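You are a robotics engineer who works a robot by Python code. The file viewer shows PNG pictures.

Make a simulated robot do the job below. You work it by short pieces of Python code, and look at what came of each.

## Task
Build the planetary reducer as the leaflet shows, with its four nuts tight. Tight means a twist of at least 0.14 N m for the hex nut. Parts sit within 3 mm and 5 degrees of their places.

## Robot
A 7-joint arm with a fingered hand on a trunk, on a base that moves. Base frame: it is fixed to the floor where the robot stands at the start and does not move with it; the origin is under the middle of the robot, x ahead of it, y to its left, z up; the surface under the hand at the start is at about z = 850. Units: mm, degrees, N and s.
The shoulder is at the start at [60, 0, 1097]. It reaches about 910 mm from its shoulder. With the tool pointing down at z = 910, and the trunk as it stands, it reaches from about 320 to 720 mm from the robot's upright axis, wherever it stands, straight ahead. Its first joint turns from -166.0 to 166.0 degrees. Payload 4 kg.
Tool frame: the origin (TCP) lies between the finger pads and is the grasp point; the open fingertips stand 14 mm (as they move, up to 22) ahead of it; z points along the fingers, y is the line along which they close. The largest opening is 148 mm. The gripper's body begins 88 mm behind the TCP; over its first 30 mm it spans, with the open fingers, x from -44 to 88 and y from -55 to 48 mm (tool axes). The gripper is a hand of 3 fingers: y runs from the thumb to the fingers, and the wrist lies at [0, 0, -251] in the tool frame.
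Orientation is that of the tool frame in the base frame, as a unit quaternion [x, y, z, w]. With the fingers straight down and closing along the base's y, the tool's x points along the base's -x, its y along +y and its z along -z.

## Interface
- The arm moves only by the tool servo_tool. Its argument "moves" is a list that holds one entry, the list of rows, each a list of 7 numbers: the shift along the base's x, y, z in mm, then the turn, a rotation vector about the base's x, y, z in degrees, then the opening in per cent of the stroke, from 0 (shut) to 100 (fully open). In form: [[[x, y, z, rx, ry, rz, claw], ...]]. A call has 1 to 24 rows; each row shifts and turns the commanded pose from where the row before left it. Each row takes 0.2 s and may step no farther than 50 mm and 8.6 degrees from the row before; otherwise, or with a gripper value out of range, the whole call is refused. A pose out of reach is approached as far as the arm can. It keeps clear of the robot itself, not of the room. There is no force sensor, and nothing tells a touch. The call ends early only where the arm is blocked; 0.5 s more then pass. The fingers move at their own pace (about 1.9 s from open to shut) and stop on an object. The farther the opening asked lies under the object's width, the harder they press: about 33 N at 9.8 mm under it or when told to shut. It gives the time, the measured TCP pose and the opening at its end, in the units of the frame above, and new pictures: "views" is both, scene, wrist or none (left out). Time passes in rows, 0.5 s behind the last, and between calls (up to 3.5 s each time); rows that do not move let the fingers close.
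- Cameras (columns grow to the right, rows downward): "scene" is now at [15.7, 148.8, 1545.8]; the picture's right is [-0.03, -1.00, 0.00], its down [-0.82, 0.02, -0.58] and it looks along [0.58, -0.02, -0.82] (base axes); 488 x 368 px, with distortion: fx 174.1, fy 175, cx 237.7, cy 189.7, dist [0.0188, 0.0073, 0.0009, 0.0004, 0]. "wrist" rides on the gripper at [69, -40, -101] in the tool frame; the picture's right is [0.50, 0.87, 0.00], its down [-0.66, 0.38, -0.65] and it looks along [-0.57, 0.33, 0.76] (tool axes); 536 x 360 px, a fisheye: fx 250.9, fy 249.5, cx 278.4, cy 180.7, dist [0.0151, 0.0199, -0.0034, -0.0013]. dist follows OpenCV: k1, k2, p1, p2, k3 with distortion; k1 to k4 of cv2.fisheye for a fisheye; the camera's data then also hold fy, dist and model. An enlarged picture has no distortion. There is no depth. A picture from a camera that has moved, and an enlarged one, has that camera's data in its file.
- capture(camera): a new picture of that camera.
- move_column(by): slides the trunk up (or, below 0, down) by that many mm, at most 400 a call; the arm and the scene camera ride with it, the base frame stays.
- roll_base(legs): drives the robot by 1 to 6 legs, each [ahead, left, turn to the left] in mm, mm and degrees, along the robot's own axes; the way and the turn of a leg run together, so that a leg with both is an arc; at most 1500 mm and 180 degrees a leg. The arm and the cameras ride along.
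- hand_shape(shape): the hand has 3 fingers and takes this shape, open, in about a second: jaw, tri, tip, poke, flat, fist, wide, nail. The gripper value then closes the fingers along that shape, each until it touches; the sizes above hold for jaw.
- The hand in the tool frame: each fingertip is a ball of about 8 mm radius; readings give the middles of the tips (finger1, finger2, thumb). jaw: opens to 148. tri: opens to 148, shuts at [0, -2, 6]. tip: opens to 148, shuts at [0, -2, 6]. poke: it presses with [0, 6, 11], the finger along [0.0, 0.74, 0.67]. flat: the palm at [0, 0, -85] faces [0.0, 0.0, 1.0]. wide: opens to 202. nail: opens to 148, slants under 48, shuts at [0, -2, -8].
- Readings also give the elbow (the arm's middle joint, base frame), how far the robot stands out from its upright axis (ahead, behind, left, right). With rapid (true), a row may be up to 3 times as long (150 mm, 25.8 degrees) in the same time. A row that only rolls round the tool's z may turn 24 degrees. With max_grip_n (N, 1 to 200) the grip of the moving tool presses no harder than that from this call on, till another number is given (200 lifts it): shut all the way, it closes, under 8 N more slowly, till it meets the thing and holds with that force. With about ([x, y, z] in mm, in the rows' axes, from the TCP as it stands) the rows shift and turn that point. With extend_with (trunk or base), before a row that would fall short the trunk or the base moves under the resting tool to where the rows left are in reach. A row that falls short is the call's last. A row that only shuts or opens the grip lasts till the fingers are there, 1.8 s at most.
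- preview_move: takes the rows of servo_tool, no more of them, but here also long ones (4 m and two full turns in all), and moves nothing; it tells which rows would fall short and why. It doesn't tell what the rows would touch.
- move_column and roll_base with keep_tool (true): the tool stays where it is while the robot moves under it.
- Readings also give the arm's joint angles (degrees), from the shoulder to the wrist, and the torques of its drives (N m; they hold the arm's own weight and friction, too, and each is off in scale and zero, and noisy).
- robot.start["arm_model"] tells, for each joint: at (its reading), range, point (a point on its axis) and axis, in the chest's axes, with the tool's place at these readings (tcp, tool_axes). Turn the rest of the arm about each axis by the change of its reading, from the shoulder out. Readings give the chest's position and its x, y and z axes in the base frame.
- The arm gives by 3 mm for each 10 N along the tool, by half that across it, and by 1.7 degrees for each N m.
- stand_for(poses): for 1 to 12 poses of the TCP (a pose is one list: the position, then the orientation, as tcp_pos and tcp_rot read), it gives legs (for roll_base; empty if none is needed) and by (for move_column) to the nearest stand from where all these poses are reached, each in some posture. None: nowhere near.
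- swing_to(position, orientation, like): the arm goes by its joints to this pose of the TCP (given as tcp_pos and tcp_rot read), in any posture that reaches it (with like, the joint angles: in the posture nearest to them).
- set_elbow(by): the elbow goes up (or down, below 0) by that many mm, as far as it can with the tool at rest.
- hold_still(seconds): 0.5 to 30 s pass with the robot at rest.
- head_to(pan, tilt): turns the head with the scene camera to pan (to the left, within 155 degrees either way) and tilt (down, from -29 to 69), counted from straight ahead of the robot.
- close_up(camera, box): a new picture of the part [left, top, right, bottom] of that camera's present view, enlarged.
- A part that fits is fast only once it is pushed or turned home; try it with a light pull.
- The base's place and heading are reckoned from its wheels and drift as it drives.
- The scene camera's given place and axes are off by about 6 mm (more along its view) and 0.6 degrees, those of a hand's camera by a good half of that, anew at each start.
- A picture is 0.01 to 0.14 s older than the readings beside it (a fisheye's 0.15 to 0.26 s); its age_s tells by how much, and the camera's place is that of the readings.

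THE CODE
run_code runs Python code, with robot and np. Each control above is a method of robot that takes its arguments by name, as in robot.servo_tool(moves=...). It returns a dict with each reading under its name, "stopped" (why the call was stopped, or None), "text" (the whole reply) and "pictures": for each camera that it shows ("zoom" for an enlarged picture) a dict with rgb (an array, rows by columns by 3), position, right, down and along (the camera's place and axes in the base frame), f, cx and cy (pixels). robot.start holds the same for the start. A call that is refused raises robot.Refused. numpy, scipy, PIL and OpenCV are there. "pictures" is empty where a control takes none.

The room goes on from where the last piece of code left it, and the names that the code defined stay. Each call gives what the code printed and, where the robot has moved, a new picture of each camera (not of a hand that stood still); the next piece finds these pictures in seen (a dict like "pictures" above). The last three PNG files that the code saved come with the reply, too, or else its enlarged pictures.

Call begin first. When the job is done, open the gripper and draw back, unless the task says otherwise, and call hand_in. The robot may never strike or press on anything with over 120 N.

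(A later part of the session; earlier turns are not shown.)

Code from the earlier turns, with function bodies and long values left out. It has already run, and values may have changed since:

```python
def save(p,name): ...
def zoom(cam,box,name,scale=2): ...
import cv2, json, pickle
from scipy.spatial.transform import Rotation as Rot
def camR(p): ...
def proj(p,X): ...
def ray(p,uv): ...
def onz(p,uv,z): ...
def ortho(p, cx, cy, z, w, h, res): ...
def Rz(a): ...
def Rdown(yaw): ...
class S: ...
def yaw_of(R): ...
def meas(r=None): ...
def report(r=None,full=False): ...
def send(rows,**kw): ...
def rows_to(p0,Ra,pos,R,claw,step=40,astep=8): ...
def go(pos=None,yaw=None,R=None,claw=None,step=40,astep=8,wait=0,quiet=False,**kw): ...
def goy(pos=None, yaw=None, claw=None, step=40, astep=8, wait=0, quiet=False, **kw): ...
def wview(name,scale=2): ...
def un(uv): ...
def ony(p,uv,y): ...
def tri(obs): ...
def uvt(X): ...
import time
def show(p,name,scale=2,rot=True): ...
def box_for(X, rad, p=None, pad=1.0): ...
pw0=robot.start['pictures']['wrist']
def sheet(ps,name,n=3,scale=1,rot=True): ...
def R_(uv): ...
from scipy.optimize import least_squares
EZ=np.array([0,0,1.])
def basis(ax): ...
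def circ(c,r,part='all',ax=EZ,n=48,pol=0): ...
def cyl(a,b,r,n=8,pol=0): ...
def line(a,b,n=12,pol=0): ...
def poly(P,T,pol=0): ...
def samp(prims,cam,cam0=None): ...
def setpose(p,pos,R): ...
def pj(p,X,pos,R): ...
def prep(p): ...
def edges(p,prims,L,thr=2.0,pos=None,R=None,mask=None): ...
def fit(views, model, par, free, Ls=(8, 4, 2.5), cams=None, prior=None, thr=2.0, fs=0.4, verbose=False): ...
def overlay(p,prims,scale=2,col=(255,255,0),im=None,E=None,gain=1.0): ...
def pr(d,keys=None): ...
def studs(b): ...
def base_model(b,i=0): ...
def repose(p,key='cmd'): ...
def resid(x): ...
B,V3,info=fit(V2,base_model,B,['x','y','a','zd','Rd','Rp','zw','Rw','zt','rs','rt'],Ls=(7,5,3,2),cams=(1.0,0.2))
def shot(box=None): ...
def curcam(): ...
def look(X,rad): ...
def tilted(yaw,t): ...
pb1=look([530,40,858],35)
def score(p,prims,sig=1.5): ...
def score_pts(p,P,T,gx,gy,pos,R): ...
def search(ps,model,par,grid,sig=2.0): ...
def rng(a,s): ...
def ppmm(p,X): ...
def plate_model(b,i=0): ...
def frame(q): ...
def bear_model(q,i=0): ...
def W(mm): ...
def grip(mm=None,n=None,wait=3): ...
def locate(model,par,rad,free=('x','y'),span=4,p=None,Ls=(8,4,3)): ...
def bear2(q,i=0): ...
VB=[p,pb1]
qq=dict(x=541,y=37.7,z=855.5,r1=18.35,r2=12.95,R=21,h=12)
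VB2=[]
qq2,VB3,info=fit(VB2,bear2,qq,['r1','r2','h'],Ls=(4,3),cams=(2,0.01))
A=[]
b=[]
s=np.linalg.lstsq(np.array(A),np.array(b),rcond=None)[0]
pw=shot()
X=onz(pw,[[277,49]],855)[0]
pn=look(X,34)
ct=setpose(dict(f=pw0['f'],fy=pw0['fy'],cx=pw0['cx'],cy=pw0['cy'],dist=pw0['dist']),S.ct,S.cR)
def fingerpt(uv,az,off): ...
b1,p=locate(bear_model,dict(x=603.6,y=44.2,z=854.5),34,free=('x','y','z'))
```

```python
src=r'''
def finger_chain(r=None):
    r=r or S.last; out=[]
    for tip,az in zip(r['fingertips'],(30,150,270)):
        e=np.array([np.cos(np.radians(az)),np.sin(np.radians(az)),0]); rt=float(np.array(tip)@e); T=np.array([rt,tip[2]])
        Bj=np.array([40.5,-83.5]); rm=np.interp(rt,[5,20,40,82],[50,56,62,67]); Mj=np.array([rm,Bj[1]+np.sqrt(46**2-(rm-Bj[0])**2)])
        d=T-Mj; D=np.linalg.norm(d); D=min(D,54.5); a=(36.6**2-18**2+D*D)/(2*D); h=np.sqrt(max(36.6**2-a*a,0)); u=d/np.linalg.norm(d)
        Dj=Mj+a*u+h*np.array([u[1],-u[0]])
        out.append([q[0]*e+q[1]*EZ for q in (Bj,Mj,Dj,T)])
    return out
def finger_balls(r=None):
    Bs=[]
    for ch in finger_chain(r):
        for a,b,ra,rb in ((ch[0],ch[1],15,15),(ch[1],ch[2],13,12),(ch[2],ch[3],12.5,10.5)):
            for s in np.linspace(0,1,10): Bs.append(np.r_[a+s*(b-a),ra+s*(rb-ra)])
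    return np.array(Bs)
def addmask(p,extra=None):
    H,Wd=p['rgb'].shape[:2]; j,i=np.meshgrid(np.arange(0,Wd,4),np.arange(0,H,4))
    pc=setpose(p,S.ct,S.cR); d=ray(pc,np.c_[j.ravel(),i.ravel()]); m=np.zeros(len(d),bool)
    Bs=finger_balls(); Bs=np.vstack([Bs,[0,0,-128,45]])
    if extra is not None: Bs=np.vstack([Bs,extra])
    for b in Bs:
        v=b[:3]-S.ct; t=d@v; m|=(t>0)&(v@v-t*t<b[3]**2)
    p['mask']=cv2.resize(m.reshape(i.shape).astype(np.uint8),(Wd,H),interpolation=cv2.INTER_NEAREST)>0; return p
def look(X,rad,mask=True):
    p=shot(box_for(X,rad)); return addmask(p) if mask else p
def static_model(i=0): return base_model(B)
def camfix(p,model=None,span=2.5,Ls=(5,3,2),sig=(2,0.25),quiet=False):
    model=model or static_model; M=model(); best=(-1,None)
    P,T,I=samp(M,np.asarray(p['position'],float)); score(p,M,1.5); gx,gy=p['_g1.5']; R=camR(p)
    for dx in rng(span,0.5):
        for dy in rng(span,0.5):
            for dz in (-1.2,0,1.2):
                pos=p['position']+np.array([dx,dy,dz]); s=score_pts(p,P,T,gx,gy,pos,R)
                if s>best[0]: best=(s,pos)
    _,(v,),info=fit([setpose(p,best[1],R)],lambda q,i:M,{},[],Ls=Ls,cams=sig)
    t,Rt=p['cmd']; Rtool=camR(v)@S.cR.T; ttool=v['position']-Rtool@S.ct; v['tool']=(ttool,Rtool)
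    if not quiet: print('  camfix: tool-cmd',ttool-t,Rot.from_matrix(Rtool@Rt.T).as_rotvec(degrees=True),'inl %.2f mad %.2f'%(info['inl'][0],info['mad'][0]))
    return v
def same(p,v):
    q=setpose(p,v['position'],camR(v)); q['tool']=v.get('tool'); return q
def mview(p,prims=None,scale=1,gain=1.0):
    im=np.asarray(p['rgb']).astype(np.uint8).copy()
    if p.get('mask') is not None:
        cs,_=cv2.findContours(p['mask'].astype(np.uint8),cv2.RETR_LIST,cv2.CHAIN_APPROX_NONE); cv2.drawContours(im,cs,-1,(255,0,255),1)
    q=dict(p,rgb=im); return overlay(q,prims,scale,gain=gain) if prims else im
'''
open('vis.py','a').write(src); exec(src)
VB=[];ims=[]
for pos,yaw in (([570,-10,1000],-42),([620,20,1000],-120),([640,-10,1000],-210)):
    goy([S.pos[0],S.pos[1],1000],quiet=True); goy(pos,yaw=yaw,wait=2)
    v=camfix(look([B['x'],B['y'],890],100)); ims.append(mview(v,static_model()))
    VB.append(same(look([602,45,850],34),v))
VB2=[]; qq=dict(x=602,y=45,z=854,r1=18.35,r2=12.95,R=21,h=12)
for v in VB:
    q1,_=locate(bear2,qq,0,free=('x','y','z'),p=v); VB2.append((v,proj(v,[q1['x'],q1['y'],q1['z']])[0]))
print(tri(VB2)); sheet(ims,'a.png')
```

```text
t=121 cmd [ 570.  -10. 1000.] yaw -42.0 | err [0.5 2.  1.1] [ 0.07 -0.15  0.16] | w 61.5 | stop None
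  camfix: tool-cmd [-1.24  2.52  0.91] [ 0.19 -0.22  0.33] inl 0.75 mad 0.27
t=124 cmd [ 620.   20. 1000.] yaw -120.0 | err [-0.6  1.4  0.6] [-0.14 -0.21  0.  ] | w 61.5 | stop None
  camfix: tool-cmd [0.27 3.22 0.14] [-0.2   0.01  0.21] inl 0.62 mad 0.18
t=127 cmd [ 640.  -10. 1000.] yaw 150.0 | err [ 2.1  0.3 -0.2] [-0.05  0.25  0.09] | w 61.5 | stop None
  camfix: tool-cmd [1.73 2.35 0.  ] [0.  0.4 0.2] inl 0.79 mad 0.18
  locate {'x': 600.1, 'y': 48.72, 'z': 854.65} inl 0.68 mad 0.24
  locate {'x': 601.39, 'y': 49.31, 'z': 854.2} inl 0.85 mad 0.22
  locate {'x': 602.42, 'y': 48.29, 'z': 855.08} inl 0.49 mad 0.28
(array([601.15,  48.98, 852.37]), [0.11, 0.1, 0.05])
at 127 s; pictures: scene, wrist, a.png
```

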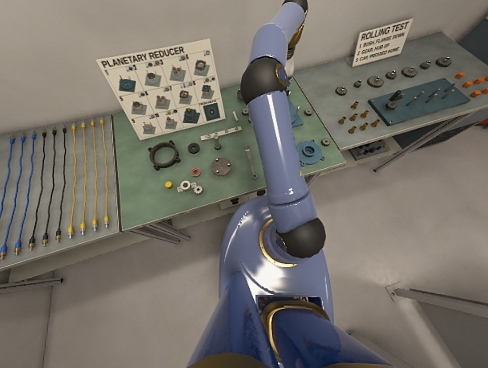

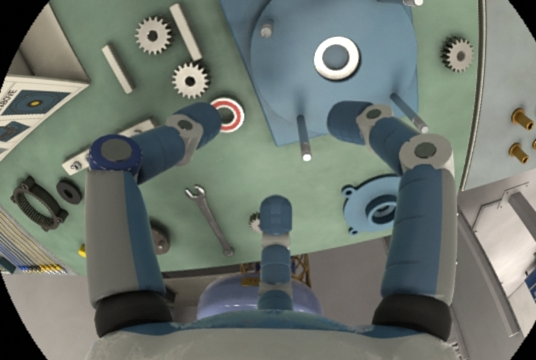

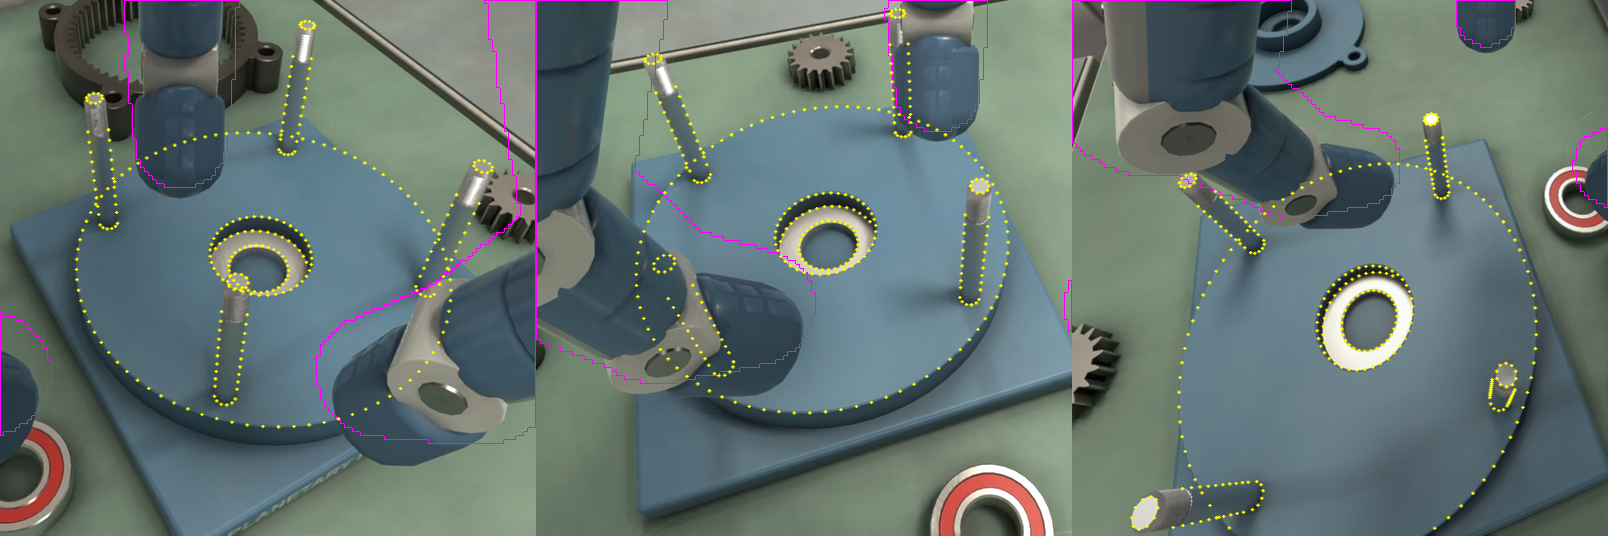

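```python
S.pos=S.pos+np.array([0.2,2.5,0.3])
src=r'''
AM=robot.start['arm_model']
def fk(q):
    R=np.eye(3); t=np.zeros(3); ax=[];pt=[]
    for a,p,q0,qi in zip(AM['axis'],AM['point'],AM['at'],q):
        a=np.array(a)/np.linalg.norm(a); p=np.array(p); ax.append(R@a); pt.append(R@p+t)
        Q=Rot.from_rotvec(a*(qi-q0),degrees=True).as_matrix(); t=t+R@(p-Q@p); R=R@Q
    return R@np.array(AM['tcp'])+t,R@np.array(AM['tool_axes']).T,np.array(ax),np.array(pt)
def jac(q):
    x,R,ax,pt=fk(q); return np.vstack([np.cross(ax,x-pt).T/1000,ax.T])
def force(r,r0):
    J=jac(r['joint angles']); dt=np.array(r['joint torques'])-np.array(r0['joint torques']); w=1/np.array([.35,.4,.2,.2,.06,.05,.04])
    F=-np.linalg.lstsq(J[:3].T*w[:,None],dt*w,rcond=None)[0]; return F
def descend(z,step=1.0,fmax=8,r0=None,wait=0,verbose=True):
    # go down in small steps; stop when the arm feels more than fmax
    r0=r0 or S.last; hit=False
    while S.pos[2]>z+1e-6:
        r=go(S.pos-[0,0,min(step,S.pos[2]-z)],quiet=True,wait=wait); F=force(r,r0)
        if verbose: print('   z %.1f'%S.pos[2],'err',meas()[0]-S.pos,'F',np.round(F,1),'w',r['gripper_width'])
        if F[2]>fmax: hit=True; break
    return hit
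'''
open('vis.py','a').write(src); exec(src)
goy([560,30,1000],yaw=-120); goy([520,40,950],yaw=-42); goy([520,40,880]); goy([520,40,868],step=6)
descend(850,1.0,7); print(S.last['fingertips'])
pt=shot([150,60,400,310]); show(pt,'a.png',1)
goy([520,40,900])
```

```text
t=130 cmd [ 560.   30. 1000.] yaw -120.0 | err [ 0.4 -2.5  1. ] [ 0.06 -0.1   0.1 ] | w 61.5 | stop None
t=133 cmd [520.  40. 950.] yaw -42.0 | err [ 1.1 -0.5 -0.6] [ 0.07 -0.15  0.16] | w 61.5 | stop None
t=134 cmd [520.  40. 880.] yaw -42.0 | err [-1.3 -1.1  0.1] [0.   0.   0.06] | w 61.5 | stop None
t=134 cmd [520.  40. 868.] yaw -42.0 | err [-0.1 -1.3 -0.2] [0.   0.   0.06] | w 61.5 | stop None
   z 867.0 err [ 0.1 -0.1 -0.7] F [0.1 0.3 0.5] w 61.5
   z 866.0 err [ 0.1 -0.1  0.2] F [-0.1  0.   0.5] w 61.5
   z 865.0 err [ 0.9 -2.1  1.4] F [0.4 0.  0.5] w 61.6
   z 864.0 err [ 0.4 -1.6 -0.5] F [-0.1  0.4  3. ] w 61.9
   z 863.0 err [ 0.4 -1.5  0.3] F [-0.5  0.4  7.2] w 61.7
[[34.5, 18.3, 5.3], [-34.0, 19.7, 5.0], [-0.1, -38.8, 6.3]]
t=137 cmd [520.  40. 900.] yaw -42.0 | err [-0.3 -2.5 -0.1] [ 0.07 -0.15  0.06] | w 61.7 | stop None
at 137 s; pictures: scene, wrist, a.png
```

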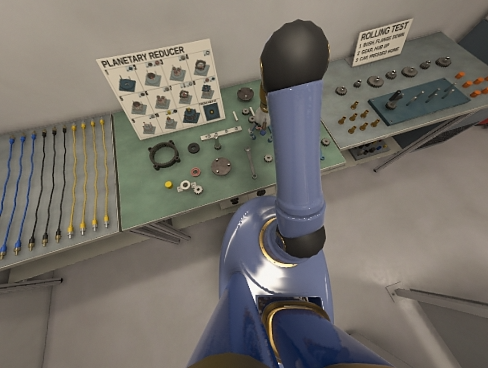

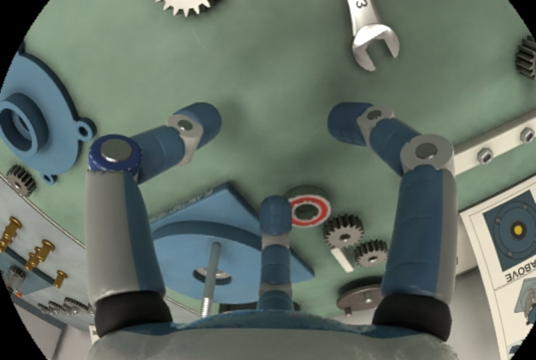

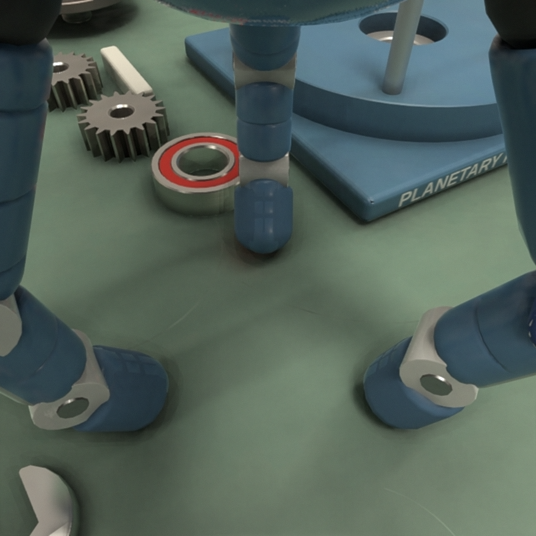

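```python
goy([520,40,1000],claw=100,wait=4)
CV=[]
def calshot():
    p=look([B['x'],B['y'],890],100); p['r']=S.last; CV.append(p)
for pos,yaw,tl in (([540,-60,1000],-30,0),([640,-60,990],-30,0),([560,-60,1150],-30,0),([440,-60,1150],-30,0),([600,60,1080],-60,0),([580,-180,1080],0,0),([600,-60,1020],-30,20),([620,-60,1050],-30,-10),([650,40,1020],-120,20),([640,10,1020],-120,-15),([630,0,1120],-120,0),([660,-140,1040],-290,10),([650,-130,1040],-290,-15)):
    if abs(yaw-S.yaw)>1: goy([S.pos[0],S.pos[1],max(S.pos[2],1040)],quiet=True); goy([580,-60,1060],yaw=yaw,quiet=True)
    go(pos,R=tilted(yaw,tl),wait=2); calshot()
sheet(CV,'a.png',n=5,scale=0.5)
```

```text
t=139 cmd [ 520.   40. 1000.] yaw -42.0 | err [ 0.3 -1.2  0.9] [ 0.07 -0.15  0.06] | w 146.4 | stop None
t=142 cmd [ 540.  -60. 1000.] yaw -30.0 | err [-1.7 -1.   1.5] [-0.11  0.03 -0.02] | w 146.5 | stop None
t=143 cmd [640. -60. 990.] yaw -30.0 | err [-0.4 -1.3  0.7] [-0.19  0.17 -0.02] | w 146.5 | stop None
t=144 cmd [ 560.  -60. 1150.] yaw -30.0 | err [-1.  -0.6 -0.4] [-0.22  0.06 -0.02] | w 146.5 | stop None
t=146 cmd [ 440.  -60. 1150.] yaw -30.0 | err [-1.4  0.  -0.3] [-0.11  0.03 -0.02] | w 146.5 | stop None
t=149 cmd [ 600.   60. 1080.] yaw -60.0 | err [1.  0.5 0.1] [-0.1   0.06  0.1 ] | w 146.5 | stop None
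t=153 cmd [ 580. -180. 1080.] yaw 0.0 | err [-0.5 -2.6 -0.9] [0.   0.11 0.11] | w 146.5 | stop None
t=155 cmd [ 600.  -60. 1020.] yaw -30.0 | err [ 0.2 -0.6 -0.1] [-0.07 -0.14  0.22] | w 146.5 | stop None
t=157 cmd [ 620.  -60. 1050.] yaw -30.0 | err [ 0.2 -0.6  1.4] [-0.17  0.02 -0.01] | w 146.6 | stop None
t=162 cmd [ 650.   40. 1020.] yaw -120.0 | err [ 0.9 -1.2  0.8] [-0.13  0.07 -0.06] | w 146.6 | stop None
t=164 cmd [ 640.   10. 1020.] yaw -120.0 | err [ 0.9 -2.2  1.5] [ 0.13 -0.04  0.16] | w 146.6 | stop None
t=165 cmd [ 630.   -0. 1120.] yaw -120.0 | err [ 1.  -0.9  0. ] [0.04 0.16 0.16] | w 146.6 | stop None
t=172 cmd [ 660. -140. 1040.] yaw 70.0 | err [-0.4 -0.6 -0.3] [-0.17 -0.14 -0.04] | w 146.6 | stop None
t=173 cmd [ 650. -130. 1040.] yaw 70.0 | err [ 1.1 -1.8  1.1] [ 0.17 -0.18  0.07] | w 146.6 | stop None
at 173 s; pictures: scene, wrist, a.png
```

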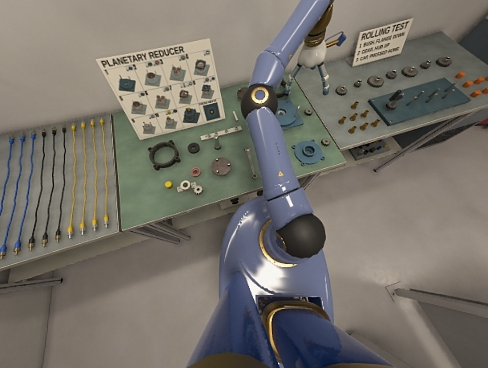

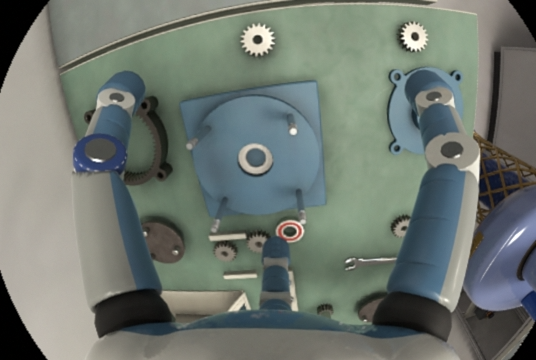

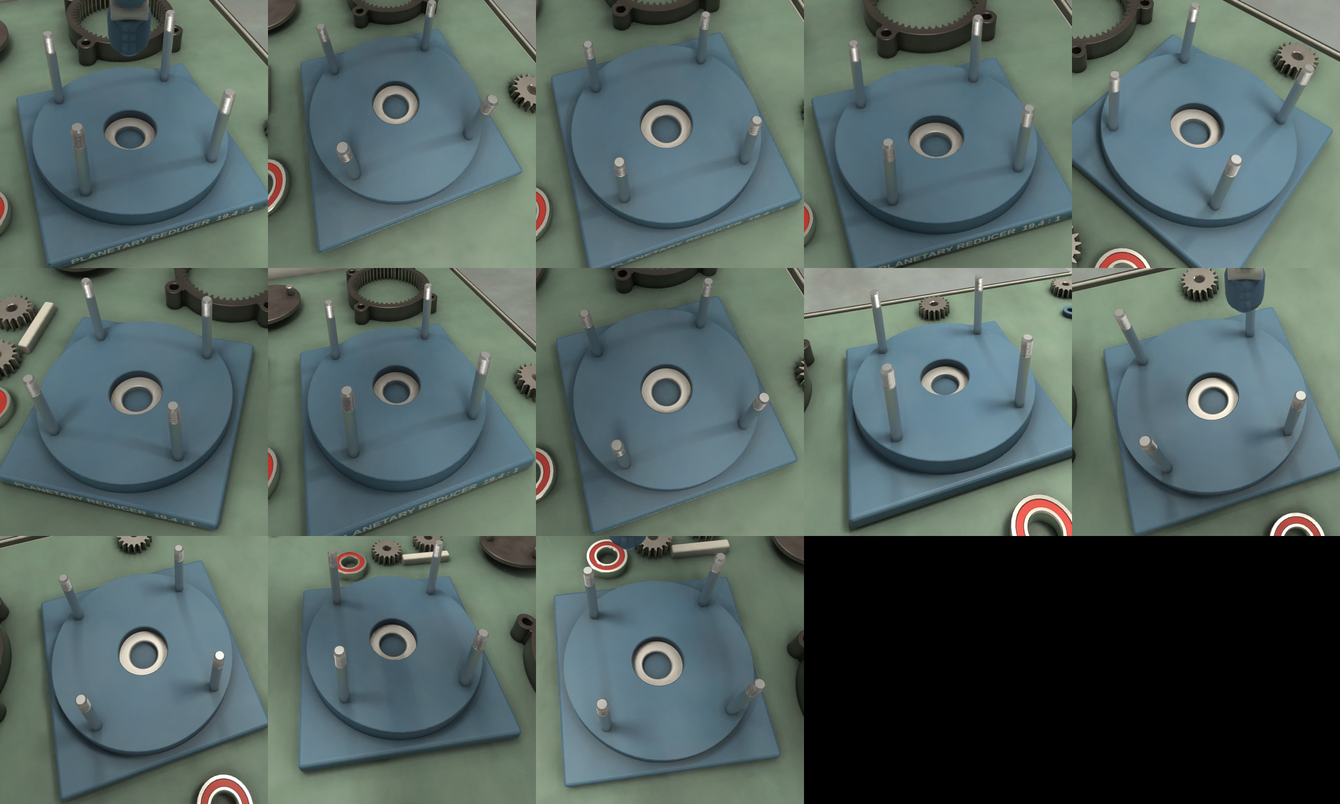

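```python
t0=time.time()
CF=[]
for p in CV:
    d=p['position']-np.array([B['x'],B['y'],B['zd']])
    v=camfix(setpose(p,p['position']+0.025*d-[0,0,6],camR(p)),span=4,Ls=(6,4,2.5,2),sig=(10,0.6)); CF.append(v)
def solve_he(CF,key):
    def res(x):
        o=[]
        for v in CF:
            t,R=v[key]; d=v['position']-np.array([B['x'],B['y'],B['zd']])
            o+=list(x[:3]+x[3]*Rot.from_rotvec(x[7:10],degrees=True).apply(d)-(t+R@x[4:7]))
            o+=list(6*Rot.from_matrix(Rot.from_rotvec(x[7:10],degrees=True).as_matrix()@camR(v)@(R@S.cR@Rot.from_rotvec(x[10:13],degrees=True).as_matrix()).T).as_rotvec(degrees=True))
        return np.array(o)
    s=least_squares(res,np.r_[B['x'],B['y'],B['zd'],1,S.ct,np.zeros(6)]); sd=np.sqrt(np.diag(np.linalg.inv(s.jac.T@s.jac)))*s.fun.std()
    print(key,'base',s.x[:3],'scale %.4f'%s.x[3],'ct',s.x[4:7],'rot',s.x[7:10],'dR',s.x[10:],'rms',s.fun.reshape(-1,6).std(0),'\n sd',np.round(sd,3)); return s
s1=solve_he(CF,'cmd'); s2=solve_he(CF,'meas')
for fs_ in (0.99,1.0,1.01):
    vs=[dict(v,f=v['f']*fs_) for v in CF[:8]]
    vs=[setpose(v,np.array([B['x'],B['y'],B['zd']])+(v['position']-[B['x'],B['y'],B['zd']])*fs_,camR(v)) for v in vs]
    c=0
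    for v in vs:
        v=camfix(v,span=3,sig=(10,0.6),quiet=True); _,_,info=fit([v],lambda q,i:static_model(),{},[],Ls=(2,),cams=(10,1)); c+=info['cost']
    print(fs_,c)
print(time.time()-t0)
```

```text
camfix: tool-cmd [-3.12 -2.37  1.05] [-0.1  -0.03  0.12] inl 0.88 mad 0.25
  camfix: tool-cmd [ 0.1  -3.32 -0.03] [-0.2   0.16  0.08] inl 0.81 mad 0.22
  camfix: tool-cmd [-2.8  -1.18  5.39] [-0.24 -0.26  0.07] inl 0.87 mad 0.16
  camfix: tool-cmd [-4.48 -0.52  4.2 ] [-0.19 -0.1   0.12] inl 0.87 mad 0.22
  camfix: tool-cmd [0.24 1.6  2.4 ] [-0.07 -0.03  0.08] inl 0.87 mad 0.23
  camfix: tool-cmd [ 0.14 -5.97  1.76] [0.11 0.1  0.29] inl 0.89 mad 0.21
  camfix: tool-cmd [-1.95 -2.38  0.46] [-0.08  0.11  0.26] inl 0.88 mad 0.28
  camfix: tool-cmd [ 0.77 -0.95  1.86] [-0.27 -0.18  0.14] inl 0.87 mad 0.16
  camfix: tool-cmd [ 1.82  3.66 -0.39] [-0.15  0.17  0.08] inl 0.87 mad 0.23
  camfix: tool-cmd [ 1.61 -0.55  0.88] [-0.18 -0.05  0.29] inl 0.88 mad 0.20
  camfix: tool-cmd [1.11 0.76 4.05] [-0.02 -0.08  0.23] inl 0.93 mad 0.15
  camfix: tool-cmd [ 0.77 -3.49  0.02] [-0.32 -0.03 -0.  ] inl 0.89 mad 0.24
  camfix: tool-cmd [ 2.45 -0.24  1.9 ] [ 0.45 -0.13  0.23] inl 0.89 mad 0.22
cmd base [666.85 -63.04 877.63] scale 0.9719 ct [  66.67  -36.39 -101.87] rot [ 0.06 -0.   -0.  ] dR [-0.06  0.05 -0.15] rms [0.9  0.93 0.52 1.09 0.76 0.55] 
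 sd [0.35 0.35 1.32 0.   0.54 0.51 1.32 0.04 0.04 0.15 0.04 0.1  0.12]
meas base [667.25 -64.44 878.03] scale 0.9732 ct [  66.15  -36.7  -102.17] rot [ 0.05 -0.03 -0.05] dR [-0.1   0.07 -0.01] rms [0.76 0.83 0.74 0.7  0.82 0.36] 
 sd [0.31 0.3  1.16 0.   0.47 0.45 1.16 0.04 0.04 0.13 0.04 0.09 0.11]
0.99 114.82346730360682
1.0 105.54558190515986
1.01 112.20392023687329
59.40182280540466
at 173 s; pictures: none, as the robot has not moved
```

```python
sc=0.9725
S.ct=np.array([66.4,-36.55,-103.0]); S.cR=S.cR@Rot.from_rotvec([-0.08,0.06,-0.07],degrees=True).as_matrix()
B=dict(x=667.25,y=-64.44,a=17.55,Rs=70*sc,zd=878.9,Rd=80.03*sc,Rp=22.04*sc,zw=878.9-9.95*sc,Rw=13.29*sc,zt=878.9+70.11*sc,rs=4.02*sc,rt=3.03*sc); pr(B)
S.pos=S.pos+[0.3,-1.4,0.4]; ZT=850.4
def bear_model(q,i=0):
    c,R=frame(q); ax=R[:,2]; C=lambda z:c+z*ax
    return [circ(C(0),18.03,n=36,ax=ax),circ(C(-.2),12.71,n=30,ax=ax),circ(C(-.4),20.62,(100,260),n=20,ax=ax),circ(C(-11.6),20.62,(-55,55),n=16,ax=ax)]
go([600,-100,1060],R=Rdown(70)); S.yaw=-290
goy([590,20,1040],yaw=-42,claw=W(60))
goy([601.5,46,912],wait=2)
b1,p=locate(bear_model,dict(x=601.5,y=46,z=862.4),34,free=('x','y','z'))
show(mview(p,bear_model(b1)),'a.png',1)
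```

```text
{'x': 667.25, 'y': -64.44, 'a': 17.55, 'Rs': 68.08, 'zd': 878.9, 'Rd': 77.83, 'Rp': 21.43, 'zw': 869.22, 'Rw': 12.92, 'zt': 947.08, 'rs': 3.91, 'rt': 2.95}
t=174 cmd [ 600. -100. 1060.] yaw 70.0 | err [1.3 1.3 0.3] [0.09 0.07 0.21] | w 146.6 | stop None
t=181 cmd [ 590.   20. 1040.] yaw -42.0 | err [1.7 1.1 0.9] [-0.15 -0.07  0.16] | w 58.5 | stop None
t=182 cmd [601.5  46.  912. ] yaw -42.0 | err [-0.6  1.4 -0.3] [-0.04 -0.11 -0.09] | w 58.5 | stop None
  locate {'x': 600.5, 'y': 44.74, 'z': 860.78} inl 0.98 mad 0.14
at 183 s; pictures: scene, wrist, a.png
```

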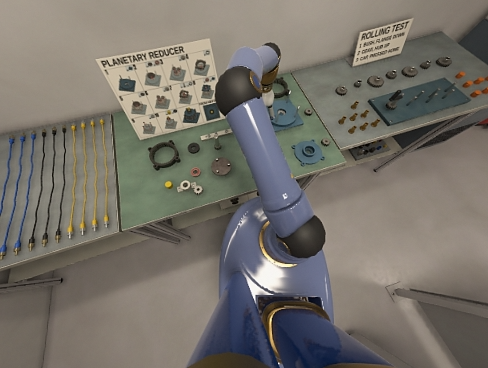

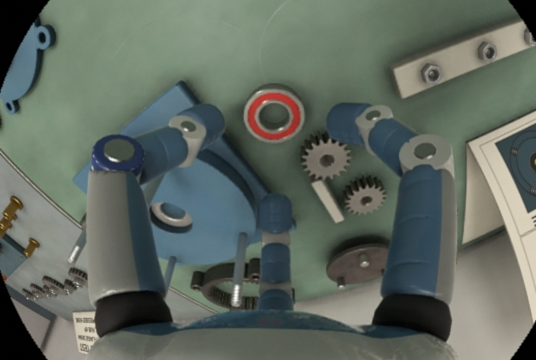

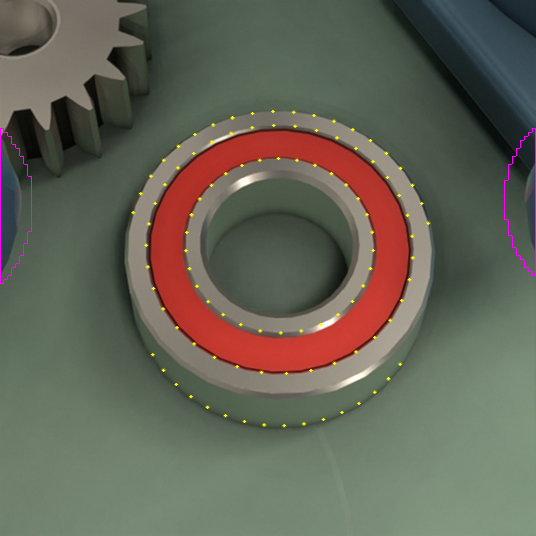

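```python
goy([b1['x'],b1['y'],880]); goy([b1['x'],b1['y'],870],step=5); descend(865.5,1.5,5)
grip(None,15)
goy([b1['x'],b1['y'],900],step=8,wait=1)
def held(model,q0,rad,free=('x','y','z','tx','ty'),span=3,Ls=(8,4,3),p=None):
    # q0: pose relative to the TCP in base axes
    q=dict(q0); q['x']+=S.pos[0]; q['y']+=S.pos[1]; q['z']+=S.pos[2]
    q,p=locate(model,q,rad,free=free,span=span,Ls=Ls,p=p); rel=dict(q); rel['x']-=S.pos[0]; rel['y']-=S.pos[1]; rel['z']-=S.pos[2]
    print('  held',{k:round(float(rel[k]),2) for k in free}); return rel,q,p
hb,q,p=held(bear_model,dict(x=0,y=0,z=-4,tx=0,ty=0),34)
show(mview(p,bear_model(q)),'a.png',1.5)
```

```text
t=183 cmd [600.5   44.74 880.  ] yaw -42.0 | err [1.2  2.36 2.1 ] [-0.15 -0.07 -0.09] | w 58.5 | stop None
t=184 cmd [600.5   44.74 870.  ] yaw -42.0 | err [1.8  0.56 2.5 ] [-0.04 -0.11 -0.09] | w 58.5 | stop None
   z 868.5 err [0.9  0.96 1.5 ] F [ 0.2 -0.   0.3] w 58.5
   z 867.0 err [0.9  2.26 2.3 ] F [0.1 0.  0.1] w 58.5
   z 865.5 err [1.5  1.86 1.2 ] F [ 0.  -0.1  0.4] w 58.5
  grip w 37.4 [[22.5, 13.7, 5.7], [-22.1, 13.4, 5.2], [0.4, -24.4, 4.6]] stop None
t=188 cmd [600.5   44.74 900.  ] yaw -42.0 | err [0.2  0.76 1.9 ] [-0.08 -0.21 -0.09] | w 36.9 | stop None
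  locate {'x': 600.52, 'y': 45.85, 'z': 896.81, 'tx': 0.49, 'ty': 1.05} inl 0.53 mad 0.47
  held {'x': 0.01, 'y': 1.11, 'z': -3.19, 'tx': 0.49, 'ty': 1.05}
at 189 s; pictures: scene, wrist, a.png
```

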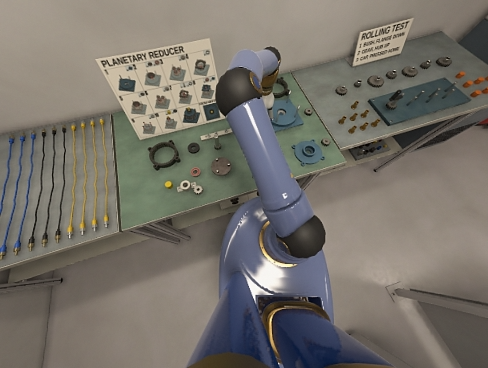

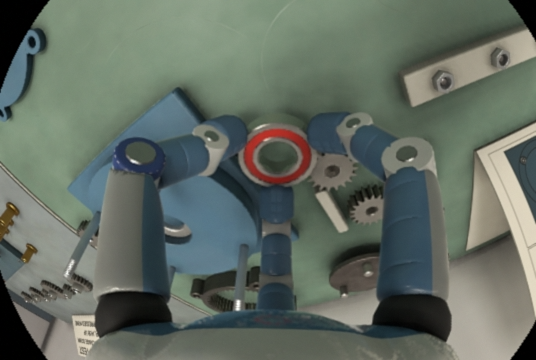

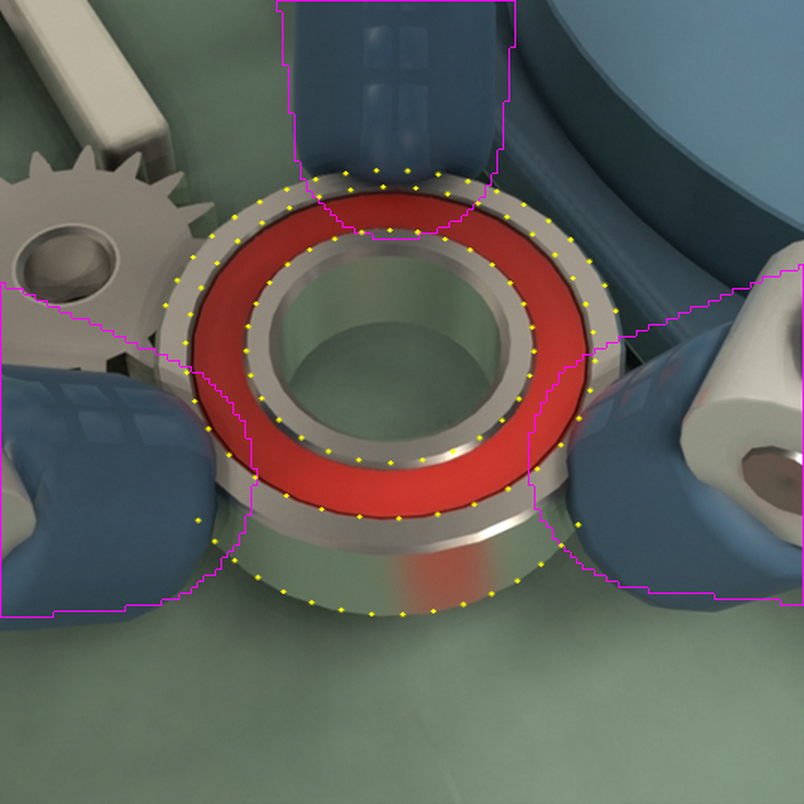

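```python
def bear_model(q,i=0):
    c,R=frame(q); ax=R[:,2]; C=lambda z:c+z*ax
    return [circ(C(-.2),12.71,n=36,ax=ax),circ(C(-.4),20.62,(80,280),n=30,ax=ax),circ(C(-11.6),20.62,(-50,50),n=16,ax=ax),circ(C(-11.7),q.get('rb',10.1),(130,230),n=10,ax=ax)]
def finger_balls(r=None,pad=0):
    Bs=[]
    for ch in finger_chain(r):
        for a,b,ra,rb in ((ch[0],ch[1],12.5,12.5),(ch[1],ch[2],11,11),(ch[2]+[0,0,1],ch[3]+[0,0,1],11.5,9)):
            for s in np.linspace(0,1,10): Bs.append(np.r_[a+s*(b-a),ra+s*(rb-ra)+pad])
    return np.array(Bs)
q2,_=locate(bear_model,dict(q,rb=10.1),0,free=('x','y','z','tx','ty','rb'),span=1.5,p=p); 
hb=dict(q2); hb['x']-=S.pos[0]; hb['y']-=S.pos[1]; hb['z']-=S.pos[2]; pr(hb); im1=mview(p,bear_model(q2))
goy([S.pos[0],S.pos[1],985]); goy([B['x'],B['y']-1,985],yaw=-42.45); goy([B['x'],B['y']-1,950],step=15,wait=2)
S.heldballs=np.array([[0,0,4,21.5],[0,0,12,21.5]])
def fixnow(rad=95,zc=None,**kw):
    p=shot(box_for([B['x'],B['y'],zc or 890],rad)); addmask(p,S.heldballs); return camfix(p,**kw)
v=fixnow()
sheet([im1,mview(v,static_model())],'a.png',scale=1.3)
```

```text
locate {'x': 600.57, 'y': 45.76, 'z': 896.17, 'tx': 0.19, 'ty': -2.08, 'rb': 9.98} inl 0.72 mad 0.33
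{'x': 0.07, 'y': 1.02, 'z': -3.83, 'tx': 0.19, 'ty': -2.08, 'rb': 9.98}
t=190 cmd [600.5   44.74 985.  ] yaw -42.0 | err [1.4  2.16 1.3 ] [-0.08 -0.21 -0.09] | w 36.9 | stop None
t=191 cmd [667.25 -65.44 985.  ] yaw -42.5 | err [-0.45  1.24  0.9 ] [-0.07  0.15 -0.11] | w 36.9 | stop None
t=192 cmd [667.25 -65.44 950.  ] yaw -42.5 | err [-0.05  1.74  1.4 ] [-0.07  0.15 -0.11] | w 36.9 | stop None
  camfix: tool-cmd [1.06 1.23 0.88] [-0.03  0.24 -0.07] inl 0.55 mad 0.21
at 192 s; pictures: scene, wrist, a.png
```

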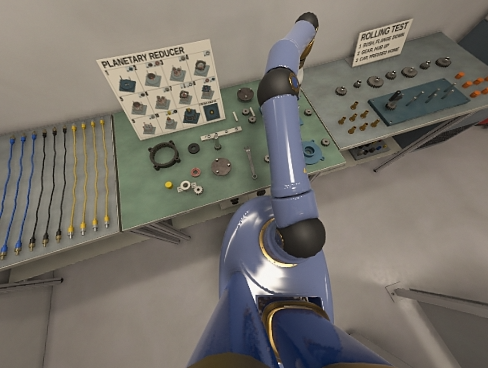

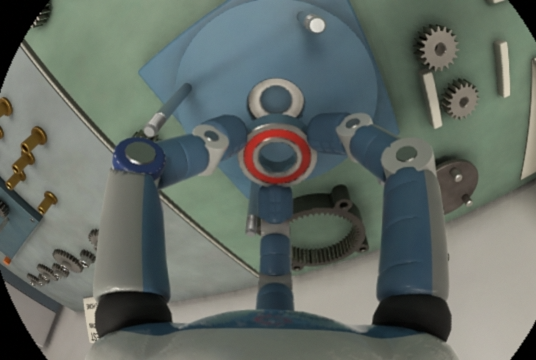

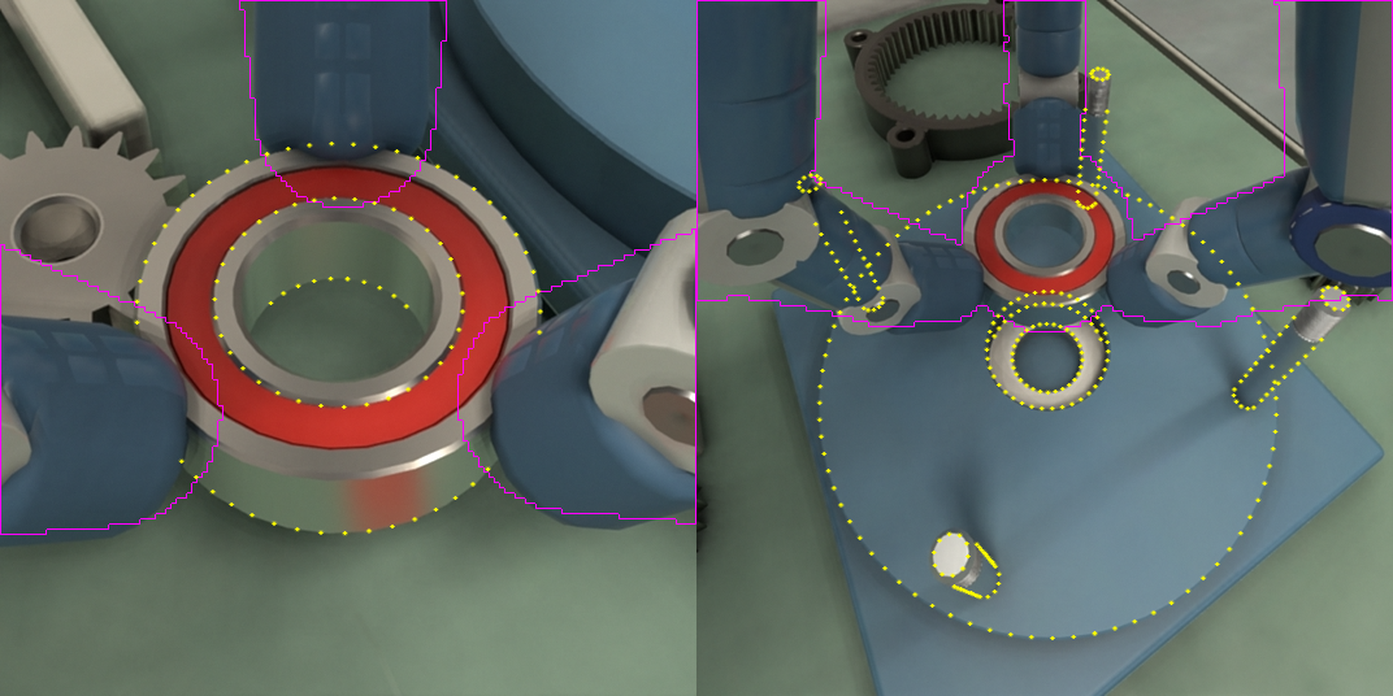

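```python
def toolrel(h):
    # part origin and axes in the tool frame, from a pose relative to the TCP in base axes
    c,R=frame(h); return S.R.T@c,S.R.T@R
def where(v,HP):
    t,R=v['tool']; return t+R@HP[0],R@HP[1]
HP=toolrel(dict(hb,tx=0,ty=0))
tgt=np.array([B['x'],B['y']])
def align(HP,tgt,z=None,n=2,tol=0.25,**kw):
    if z is not None: go([S.pos[0],S.pos[1],z],step=10,wait=1,quiet=True)
    for k in range(n+1):
        v=fixnow(**kw); c,R=where(v,HP); e=np.asarray(tgt)[:2]-c[:2]; print('  part at',c,'off',-e,'meas-cmd',meas()[0]-S.pos)
        if np.linalg.norm(e)<tol or k==n: break
        if np.linalg.norm(e)>6: raise RuntimeError('large offset')
        go(S.pos+[e[0],e[1],0],wait=1,quiet=True)
    return v,c
c,R=where(v,HP); goy(S.pos+np.r_[tgt-c[:2],0])
v,c=align(HP,tgt,z=925)
v,c=align(HP,tgt,z=903)
show(mview(v,static_model()),'a.png',1.5)
```

```text
t=193 cmd [666.13 -66.69 950.  ] yaw -42.5 | err [0.57 2.39 0.4 ] [-0.07  0.15 -0.11] | w 36.3 | stop None
  camfix: tool-cmd [1.4  1.2  2.28] [-0.08  0.23 -0.06] inl 0.52 mad 0.24
  part at [667.59 -64.48 923.45] off [ 0.34 -0.04] meas-cmd [ 2.17  1.69 -0.2 ]
  camfix: tool-cmd [1.81 1.51 0.65] [-0.09  0.21 -0.07] inl 0.51 mad 0.20
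  part at [667.66 -64.13 921.82] off [0.41 0.31] meas-cmd [2.41 1.75 0.1 ]
  camfix: tool-cmd [2.19 1.82 0.77] [-0.06  0.19 -0.08] inl 0.51 mad 0.24
  part at [667.63 -64.13 921.93] off [0.38 0.31] meas-cmd [0.52 1.36 1.9 ]
  camfix: tool-cmd [0.81 1.68 0.98] [-0.04  0.19 -0.14] inl 0.47 mad 0.26
  part at [666.25 -64.27 900.15] off [-1.    0.17] meas-cmd [1.02 1.96 1.  ]
  camfix: tool-cmd [0.52 1.85 0.84] [-0.07  0.19 -0.09] inl 0.47 mad 0.26
  part at [666.96 -64.27 900.01] off [-0.29  0.17] meas-cmd [0.32 2.14 1.4 ]
  camfix: tool-cmd [0.96 1.94 0.68] [-0.1   0.19 -0.12] inl 0.46 mad 0.23
  part at [667.69 -64.36 899.84] off [0.44 0.08] meas-cmd [1.33 2.31 0.2 ]
at 197 s; pictures: scene, wrist, a.png
```

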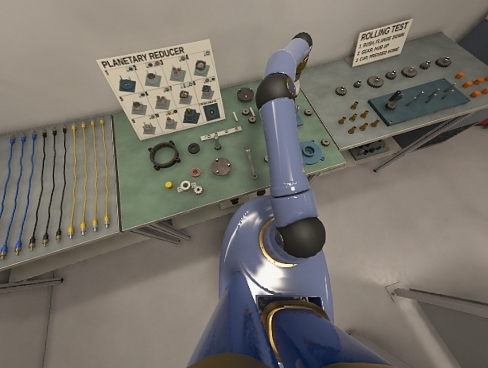

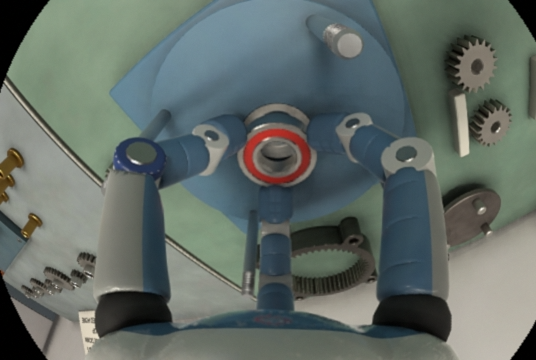

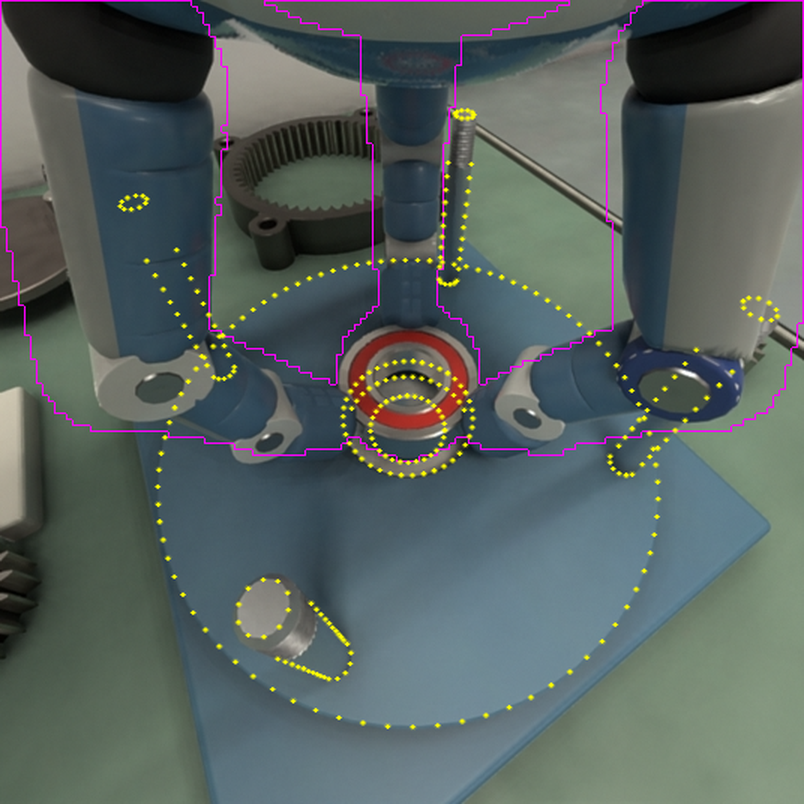

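```python
go(S.pos+[-0.2,0,-6],step=3,wait=1,quiet=True); r0=S.last
v,c=align(HP,tgt,n=1,tol=0.4)
descend(892.3,1.2,4,r0=r0)
v,c=align(HP,tgt,n=0)
hb2,q,p=held(bear_model,dict(hb,tx=0,ty=0),34,span=1.5)
show(mview(p,bear_model(q)),'a.png',1.5)
```

```text
camfix: tool-cmd [1.15 1.9  1.75] [-0.09  0.25 -0.08] inl 0.47 mad 0.25
  part at [667.68 -64.39 894.91] off [0.43 0.05] meas-cmd [1.73 2.21 2.5 ]
  camfix: tool-cmd [1.71 1.97 1.18] [-0.08  0.2  -0.1 ] inl 0.46 mad 0.28
  part at [667.81 -64.37 894.34] off [0.56 0.07] meas-cmd [1.56 2.25 1.6 ]
   z 895.8 err [1.96 1.75 1.3 ] F [-0.6  0.2  0.3] w 36.3
   z 894.6 err [0.06 1.65 2.  ] F [-0.2  0.3  0.1] w 36.3
   z 893.4 err [0.66 1.55 2.5 ] F [-0.3  0.2 -0.2] w 36.3
   z 892.3 err [0.66 1.55 3.3 ] F [-0.8  0.6  3.9] w 36.3
  camfix: tool-cmd [0.76 1.64 2.17] [-0.12  0.2  -0.11] inl 0.44 mad 0.18
  part at [666.86 -64.71 890.64] off [-0.39 -0.27] meas-cmd [0.66 1.55 3.3 ]
  locate {'x': 666.19, 'y': -66.36, 'z': 888.39, 'tx': -0.6, 'ty': -2.13} inl 0.72 mad 0.39
  held {'x': 0.16, 'y': 0.99, 'z': -3.91, 'tx': -0.6, 'ty': -2.13}
at 200 s; pictures: scene, wrist, a.png
```

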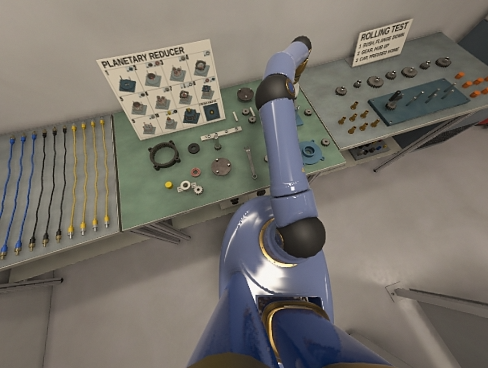

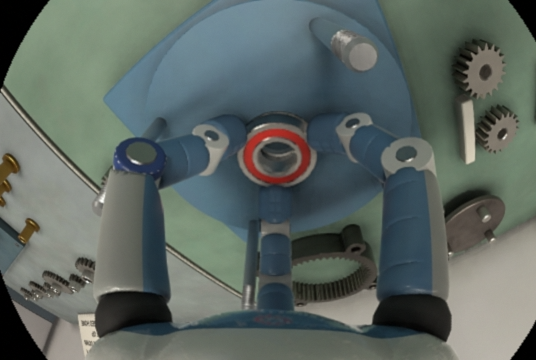

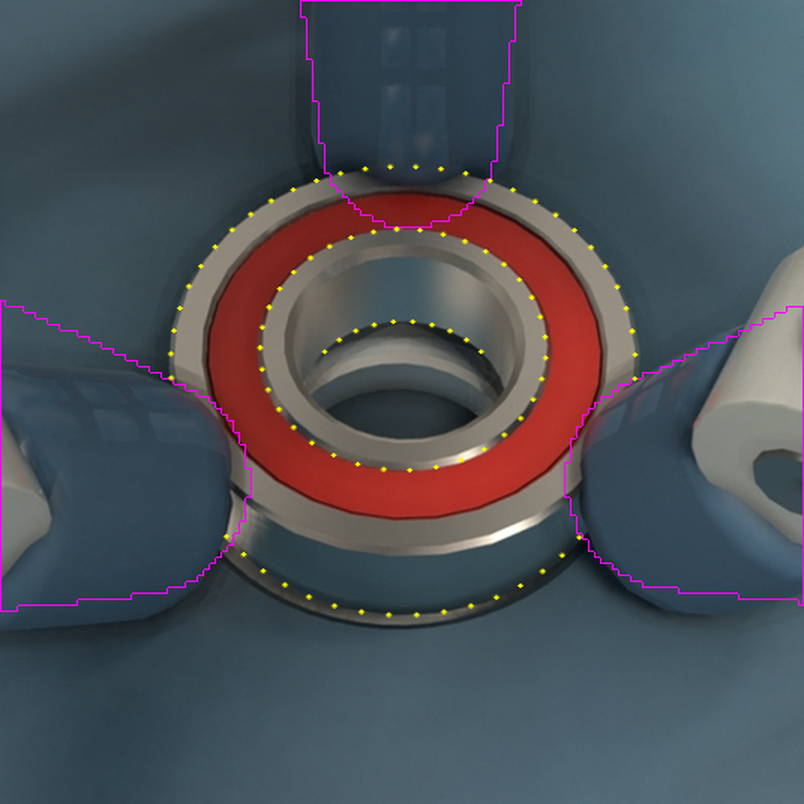

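```python
go(S.pos+[0,0,0.8],quiet=True)
grip(50); goy(S.pos+[0,0,35],step=10,wait=1)
S.heldballs=None
v=fixnow()
def inplace(model,q0,rad,v,free=('x','y','z'),span=2,zs=None,**kw):
    p=same(look([q0['x'],q0['y'],q0['z']],rad),v)
    if zs is not None: q0=search(p,model,q0,dict(z=zs),2.0)
    return locate(model,q0,rad,free=free,span=span,p=p,**kw)
def bear_top(q,i=0): return bear_model(q)[:2]
q,p=inplace(bear_top,dict(x=B['x'],y=B['y'],z=B['zw']+12),32,v)
show(mview(p,bear_top(q)),'a.png',1.5)
```

```text
grip w 48.7 [[26.6, 14.7, 6.4], [-27.6, 15.6, 5.5], [-0.5, -32.4, 6.2]] stop None
t=204 cmd [666.04 -67.35 928.1 ] yaw -42.5 | err [1.76 1.55 2.3 ] [-0.11  0.04 -0.11] | w 50.0 | stop None
  camfix: tool-cmd [ 1.12  1.55 -0.63] [-0.05  0.13 -0.05] inl 0.53 mad 0.33
  locate {'x': 667.56, 'y': -64.45, 'z': 881.25} inl 1.00 mad 0.15
at 204 s; pictures: scene, wrist, a.png
```

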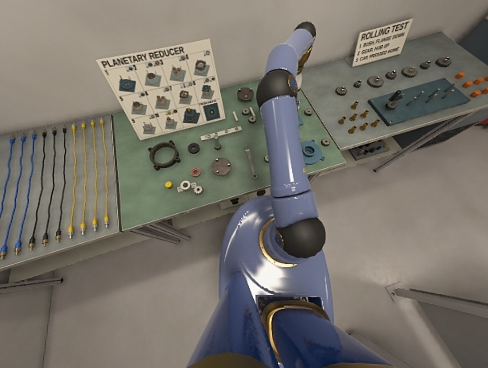

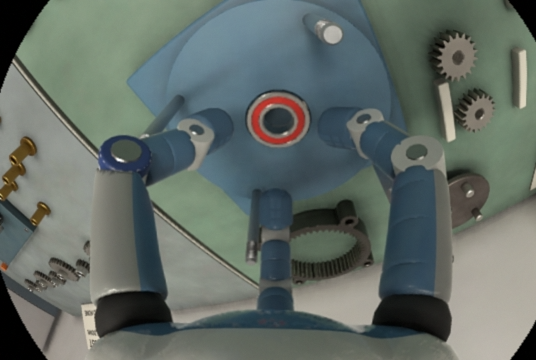

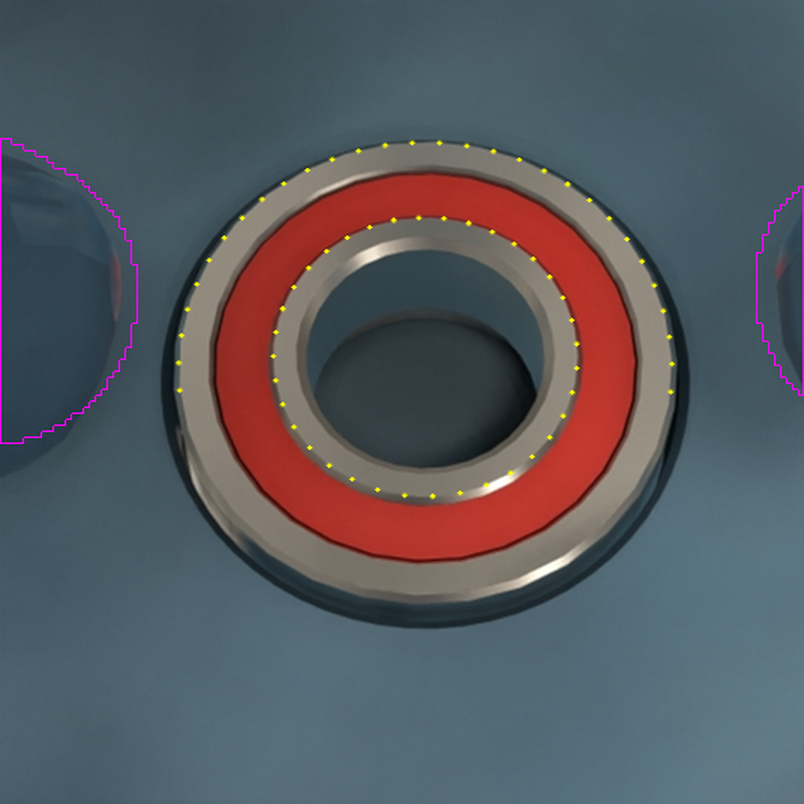

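```python
def base_model(b,i=0,inner=False):
    c=lambda z: [b['x'],b['y'],z]
    M=[circ(c(b['zd']),b['Rd'],n=90)]
    if inner: M+=[circ(c(b['zd']),b['Rp'],n=40),circ(c(b['zw']),b['Rw'],n=30),circ(c(b['zw']),b['Rp'],(110,250),n=16)]
    for s in studs(b):
        M+=[cyl([*s,b['zd']+6],[*s,b['zt']-16],b['rs'],n=10),circ([*s,b['zt']],b['rt'],n=10),circ([*s,b['zd']],b['rs'],'near',n=6)]
    return M
S.extra=lambda: bear_top(dict(x=667.5,y=-64.45,z=881.25))[:1]
def static_model(i=0): return base_model(B)+S.extra()
goy([S.pos[0],S.pos[1],990],claw=100)
VC=[];VR=[]
for pos,yaw in (([640,-20,990],-10),([650,60,990],-50),([680,-60,990],20)):
    goy(pos,yaw=yaw,wait=2); v=fixnow()
    VC.append(same(look([812,108,870],60),v)); VR.append(same(look([843,-58,870],85),v))
sheet(VC+VR,'a.png',n=3)
```

```text
t=205 cmd [666.04 -67.35 990.  ] yaw -42.5 | err [0.66 2.25 1.7 ] [-0.21  0.08 -0.11] | w 105.9 | stop None
t=206 cmd [640. -20. 990.] yaw -10.0 | err [2.  3.7 3.2] [0.02 0.23 0.24] | w 147.9 | stop None
  camfix: tool-cmd [1.28 2.15 3.06] [ 0.16 -0.1   0.03] inl 0.86 mad 0.17
t=208 cmd [650.  60. 990.] yaw -50.0 | err [1.4 1.5 1.3] [ 0.1  -0.05  0.2 ] | w 147.9 | stop None
  camfix: tool-cmd [1.98 1.42 2.45] [ 0.07 -0.15  0.13] inl 0.60 mad 0.22
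t=210 cmd [680. -60. 990.] yaw 20.0 | err [1.  2.8 1.4] [ 0.13 -0.09  0.04] | w 147.9 | stop None
  camfix: tool-cmd [0.58 1.56 1.3 ] [0.17 0.01 0.14] inl 0.83 mad 0.15
at 210 s; pictures: scene, wrist, a.png
```

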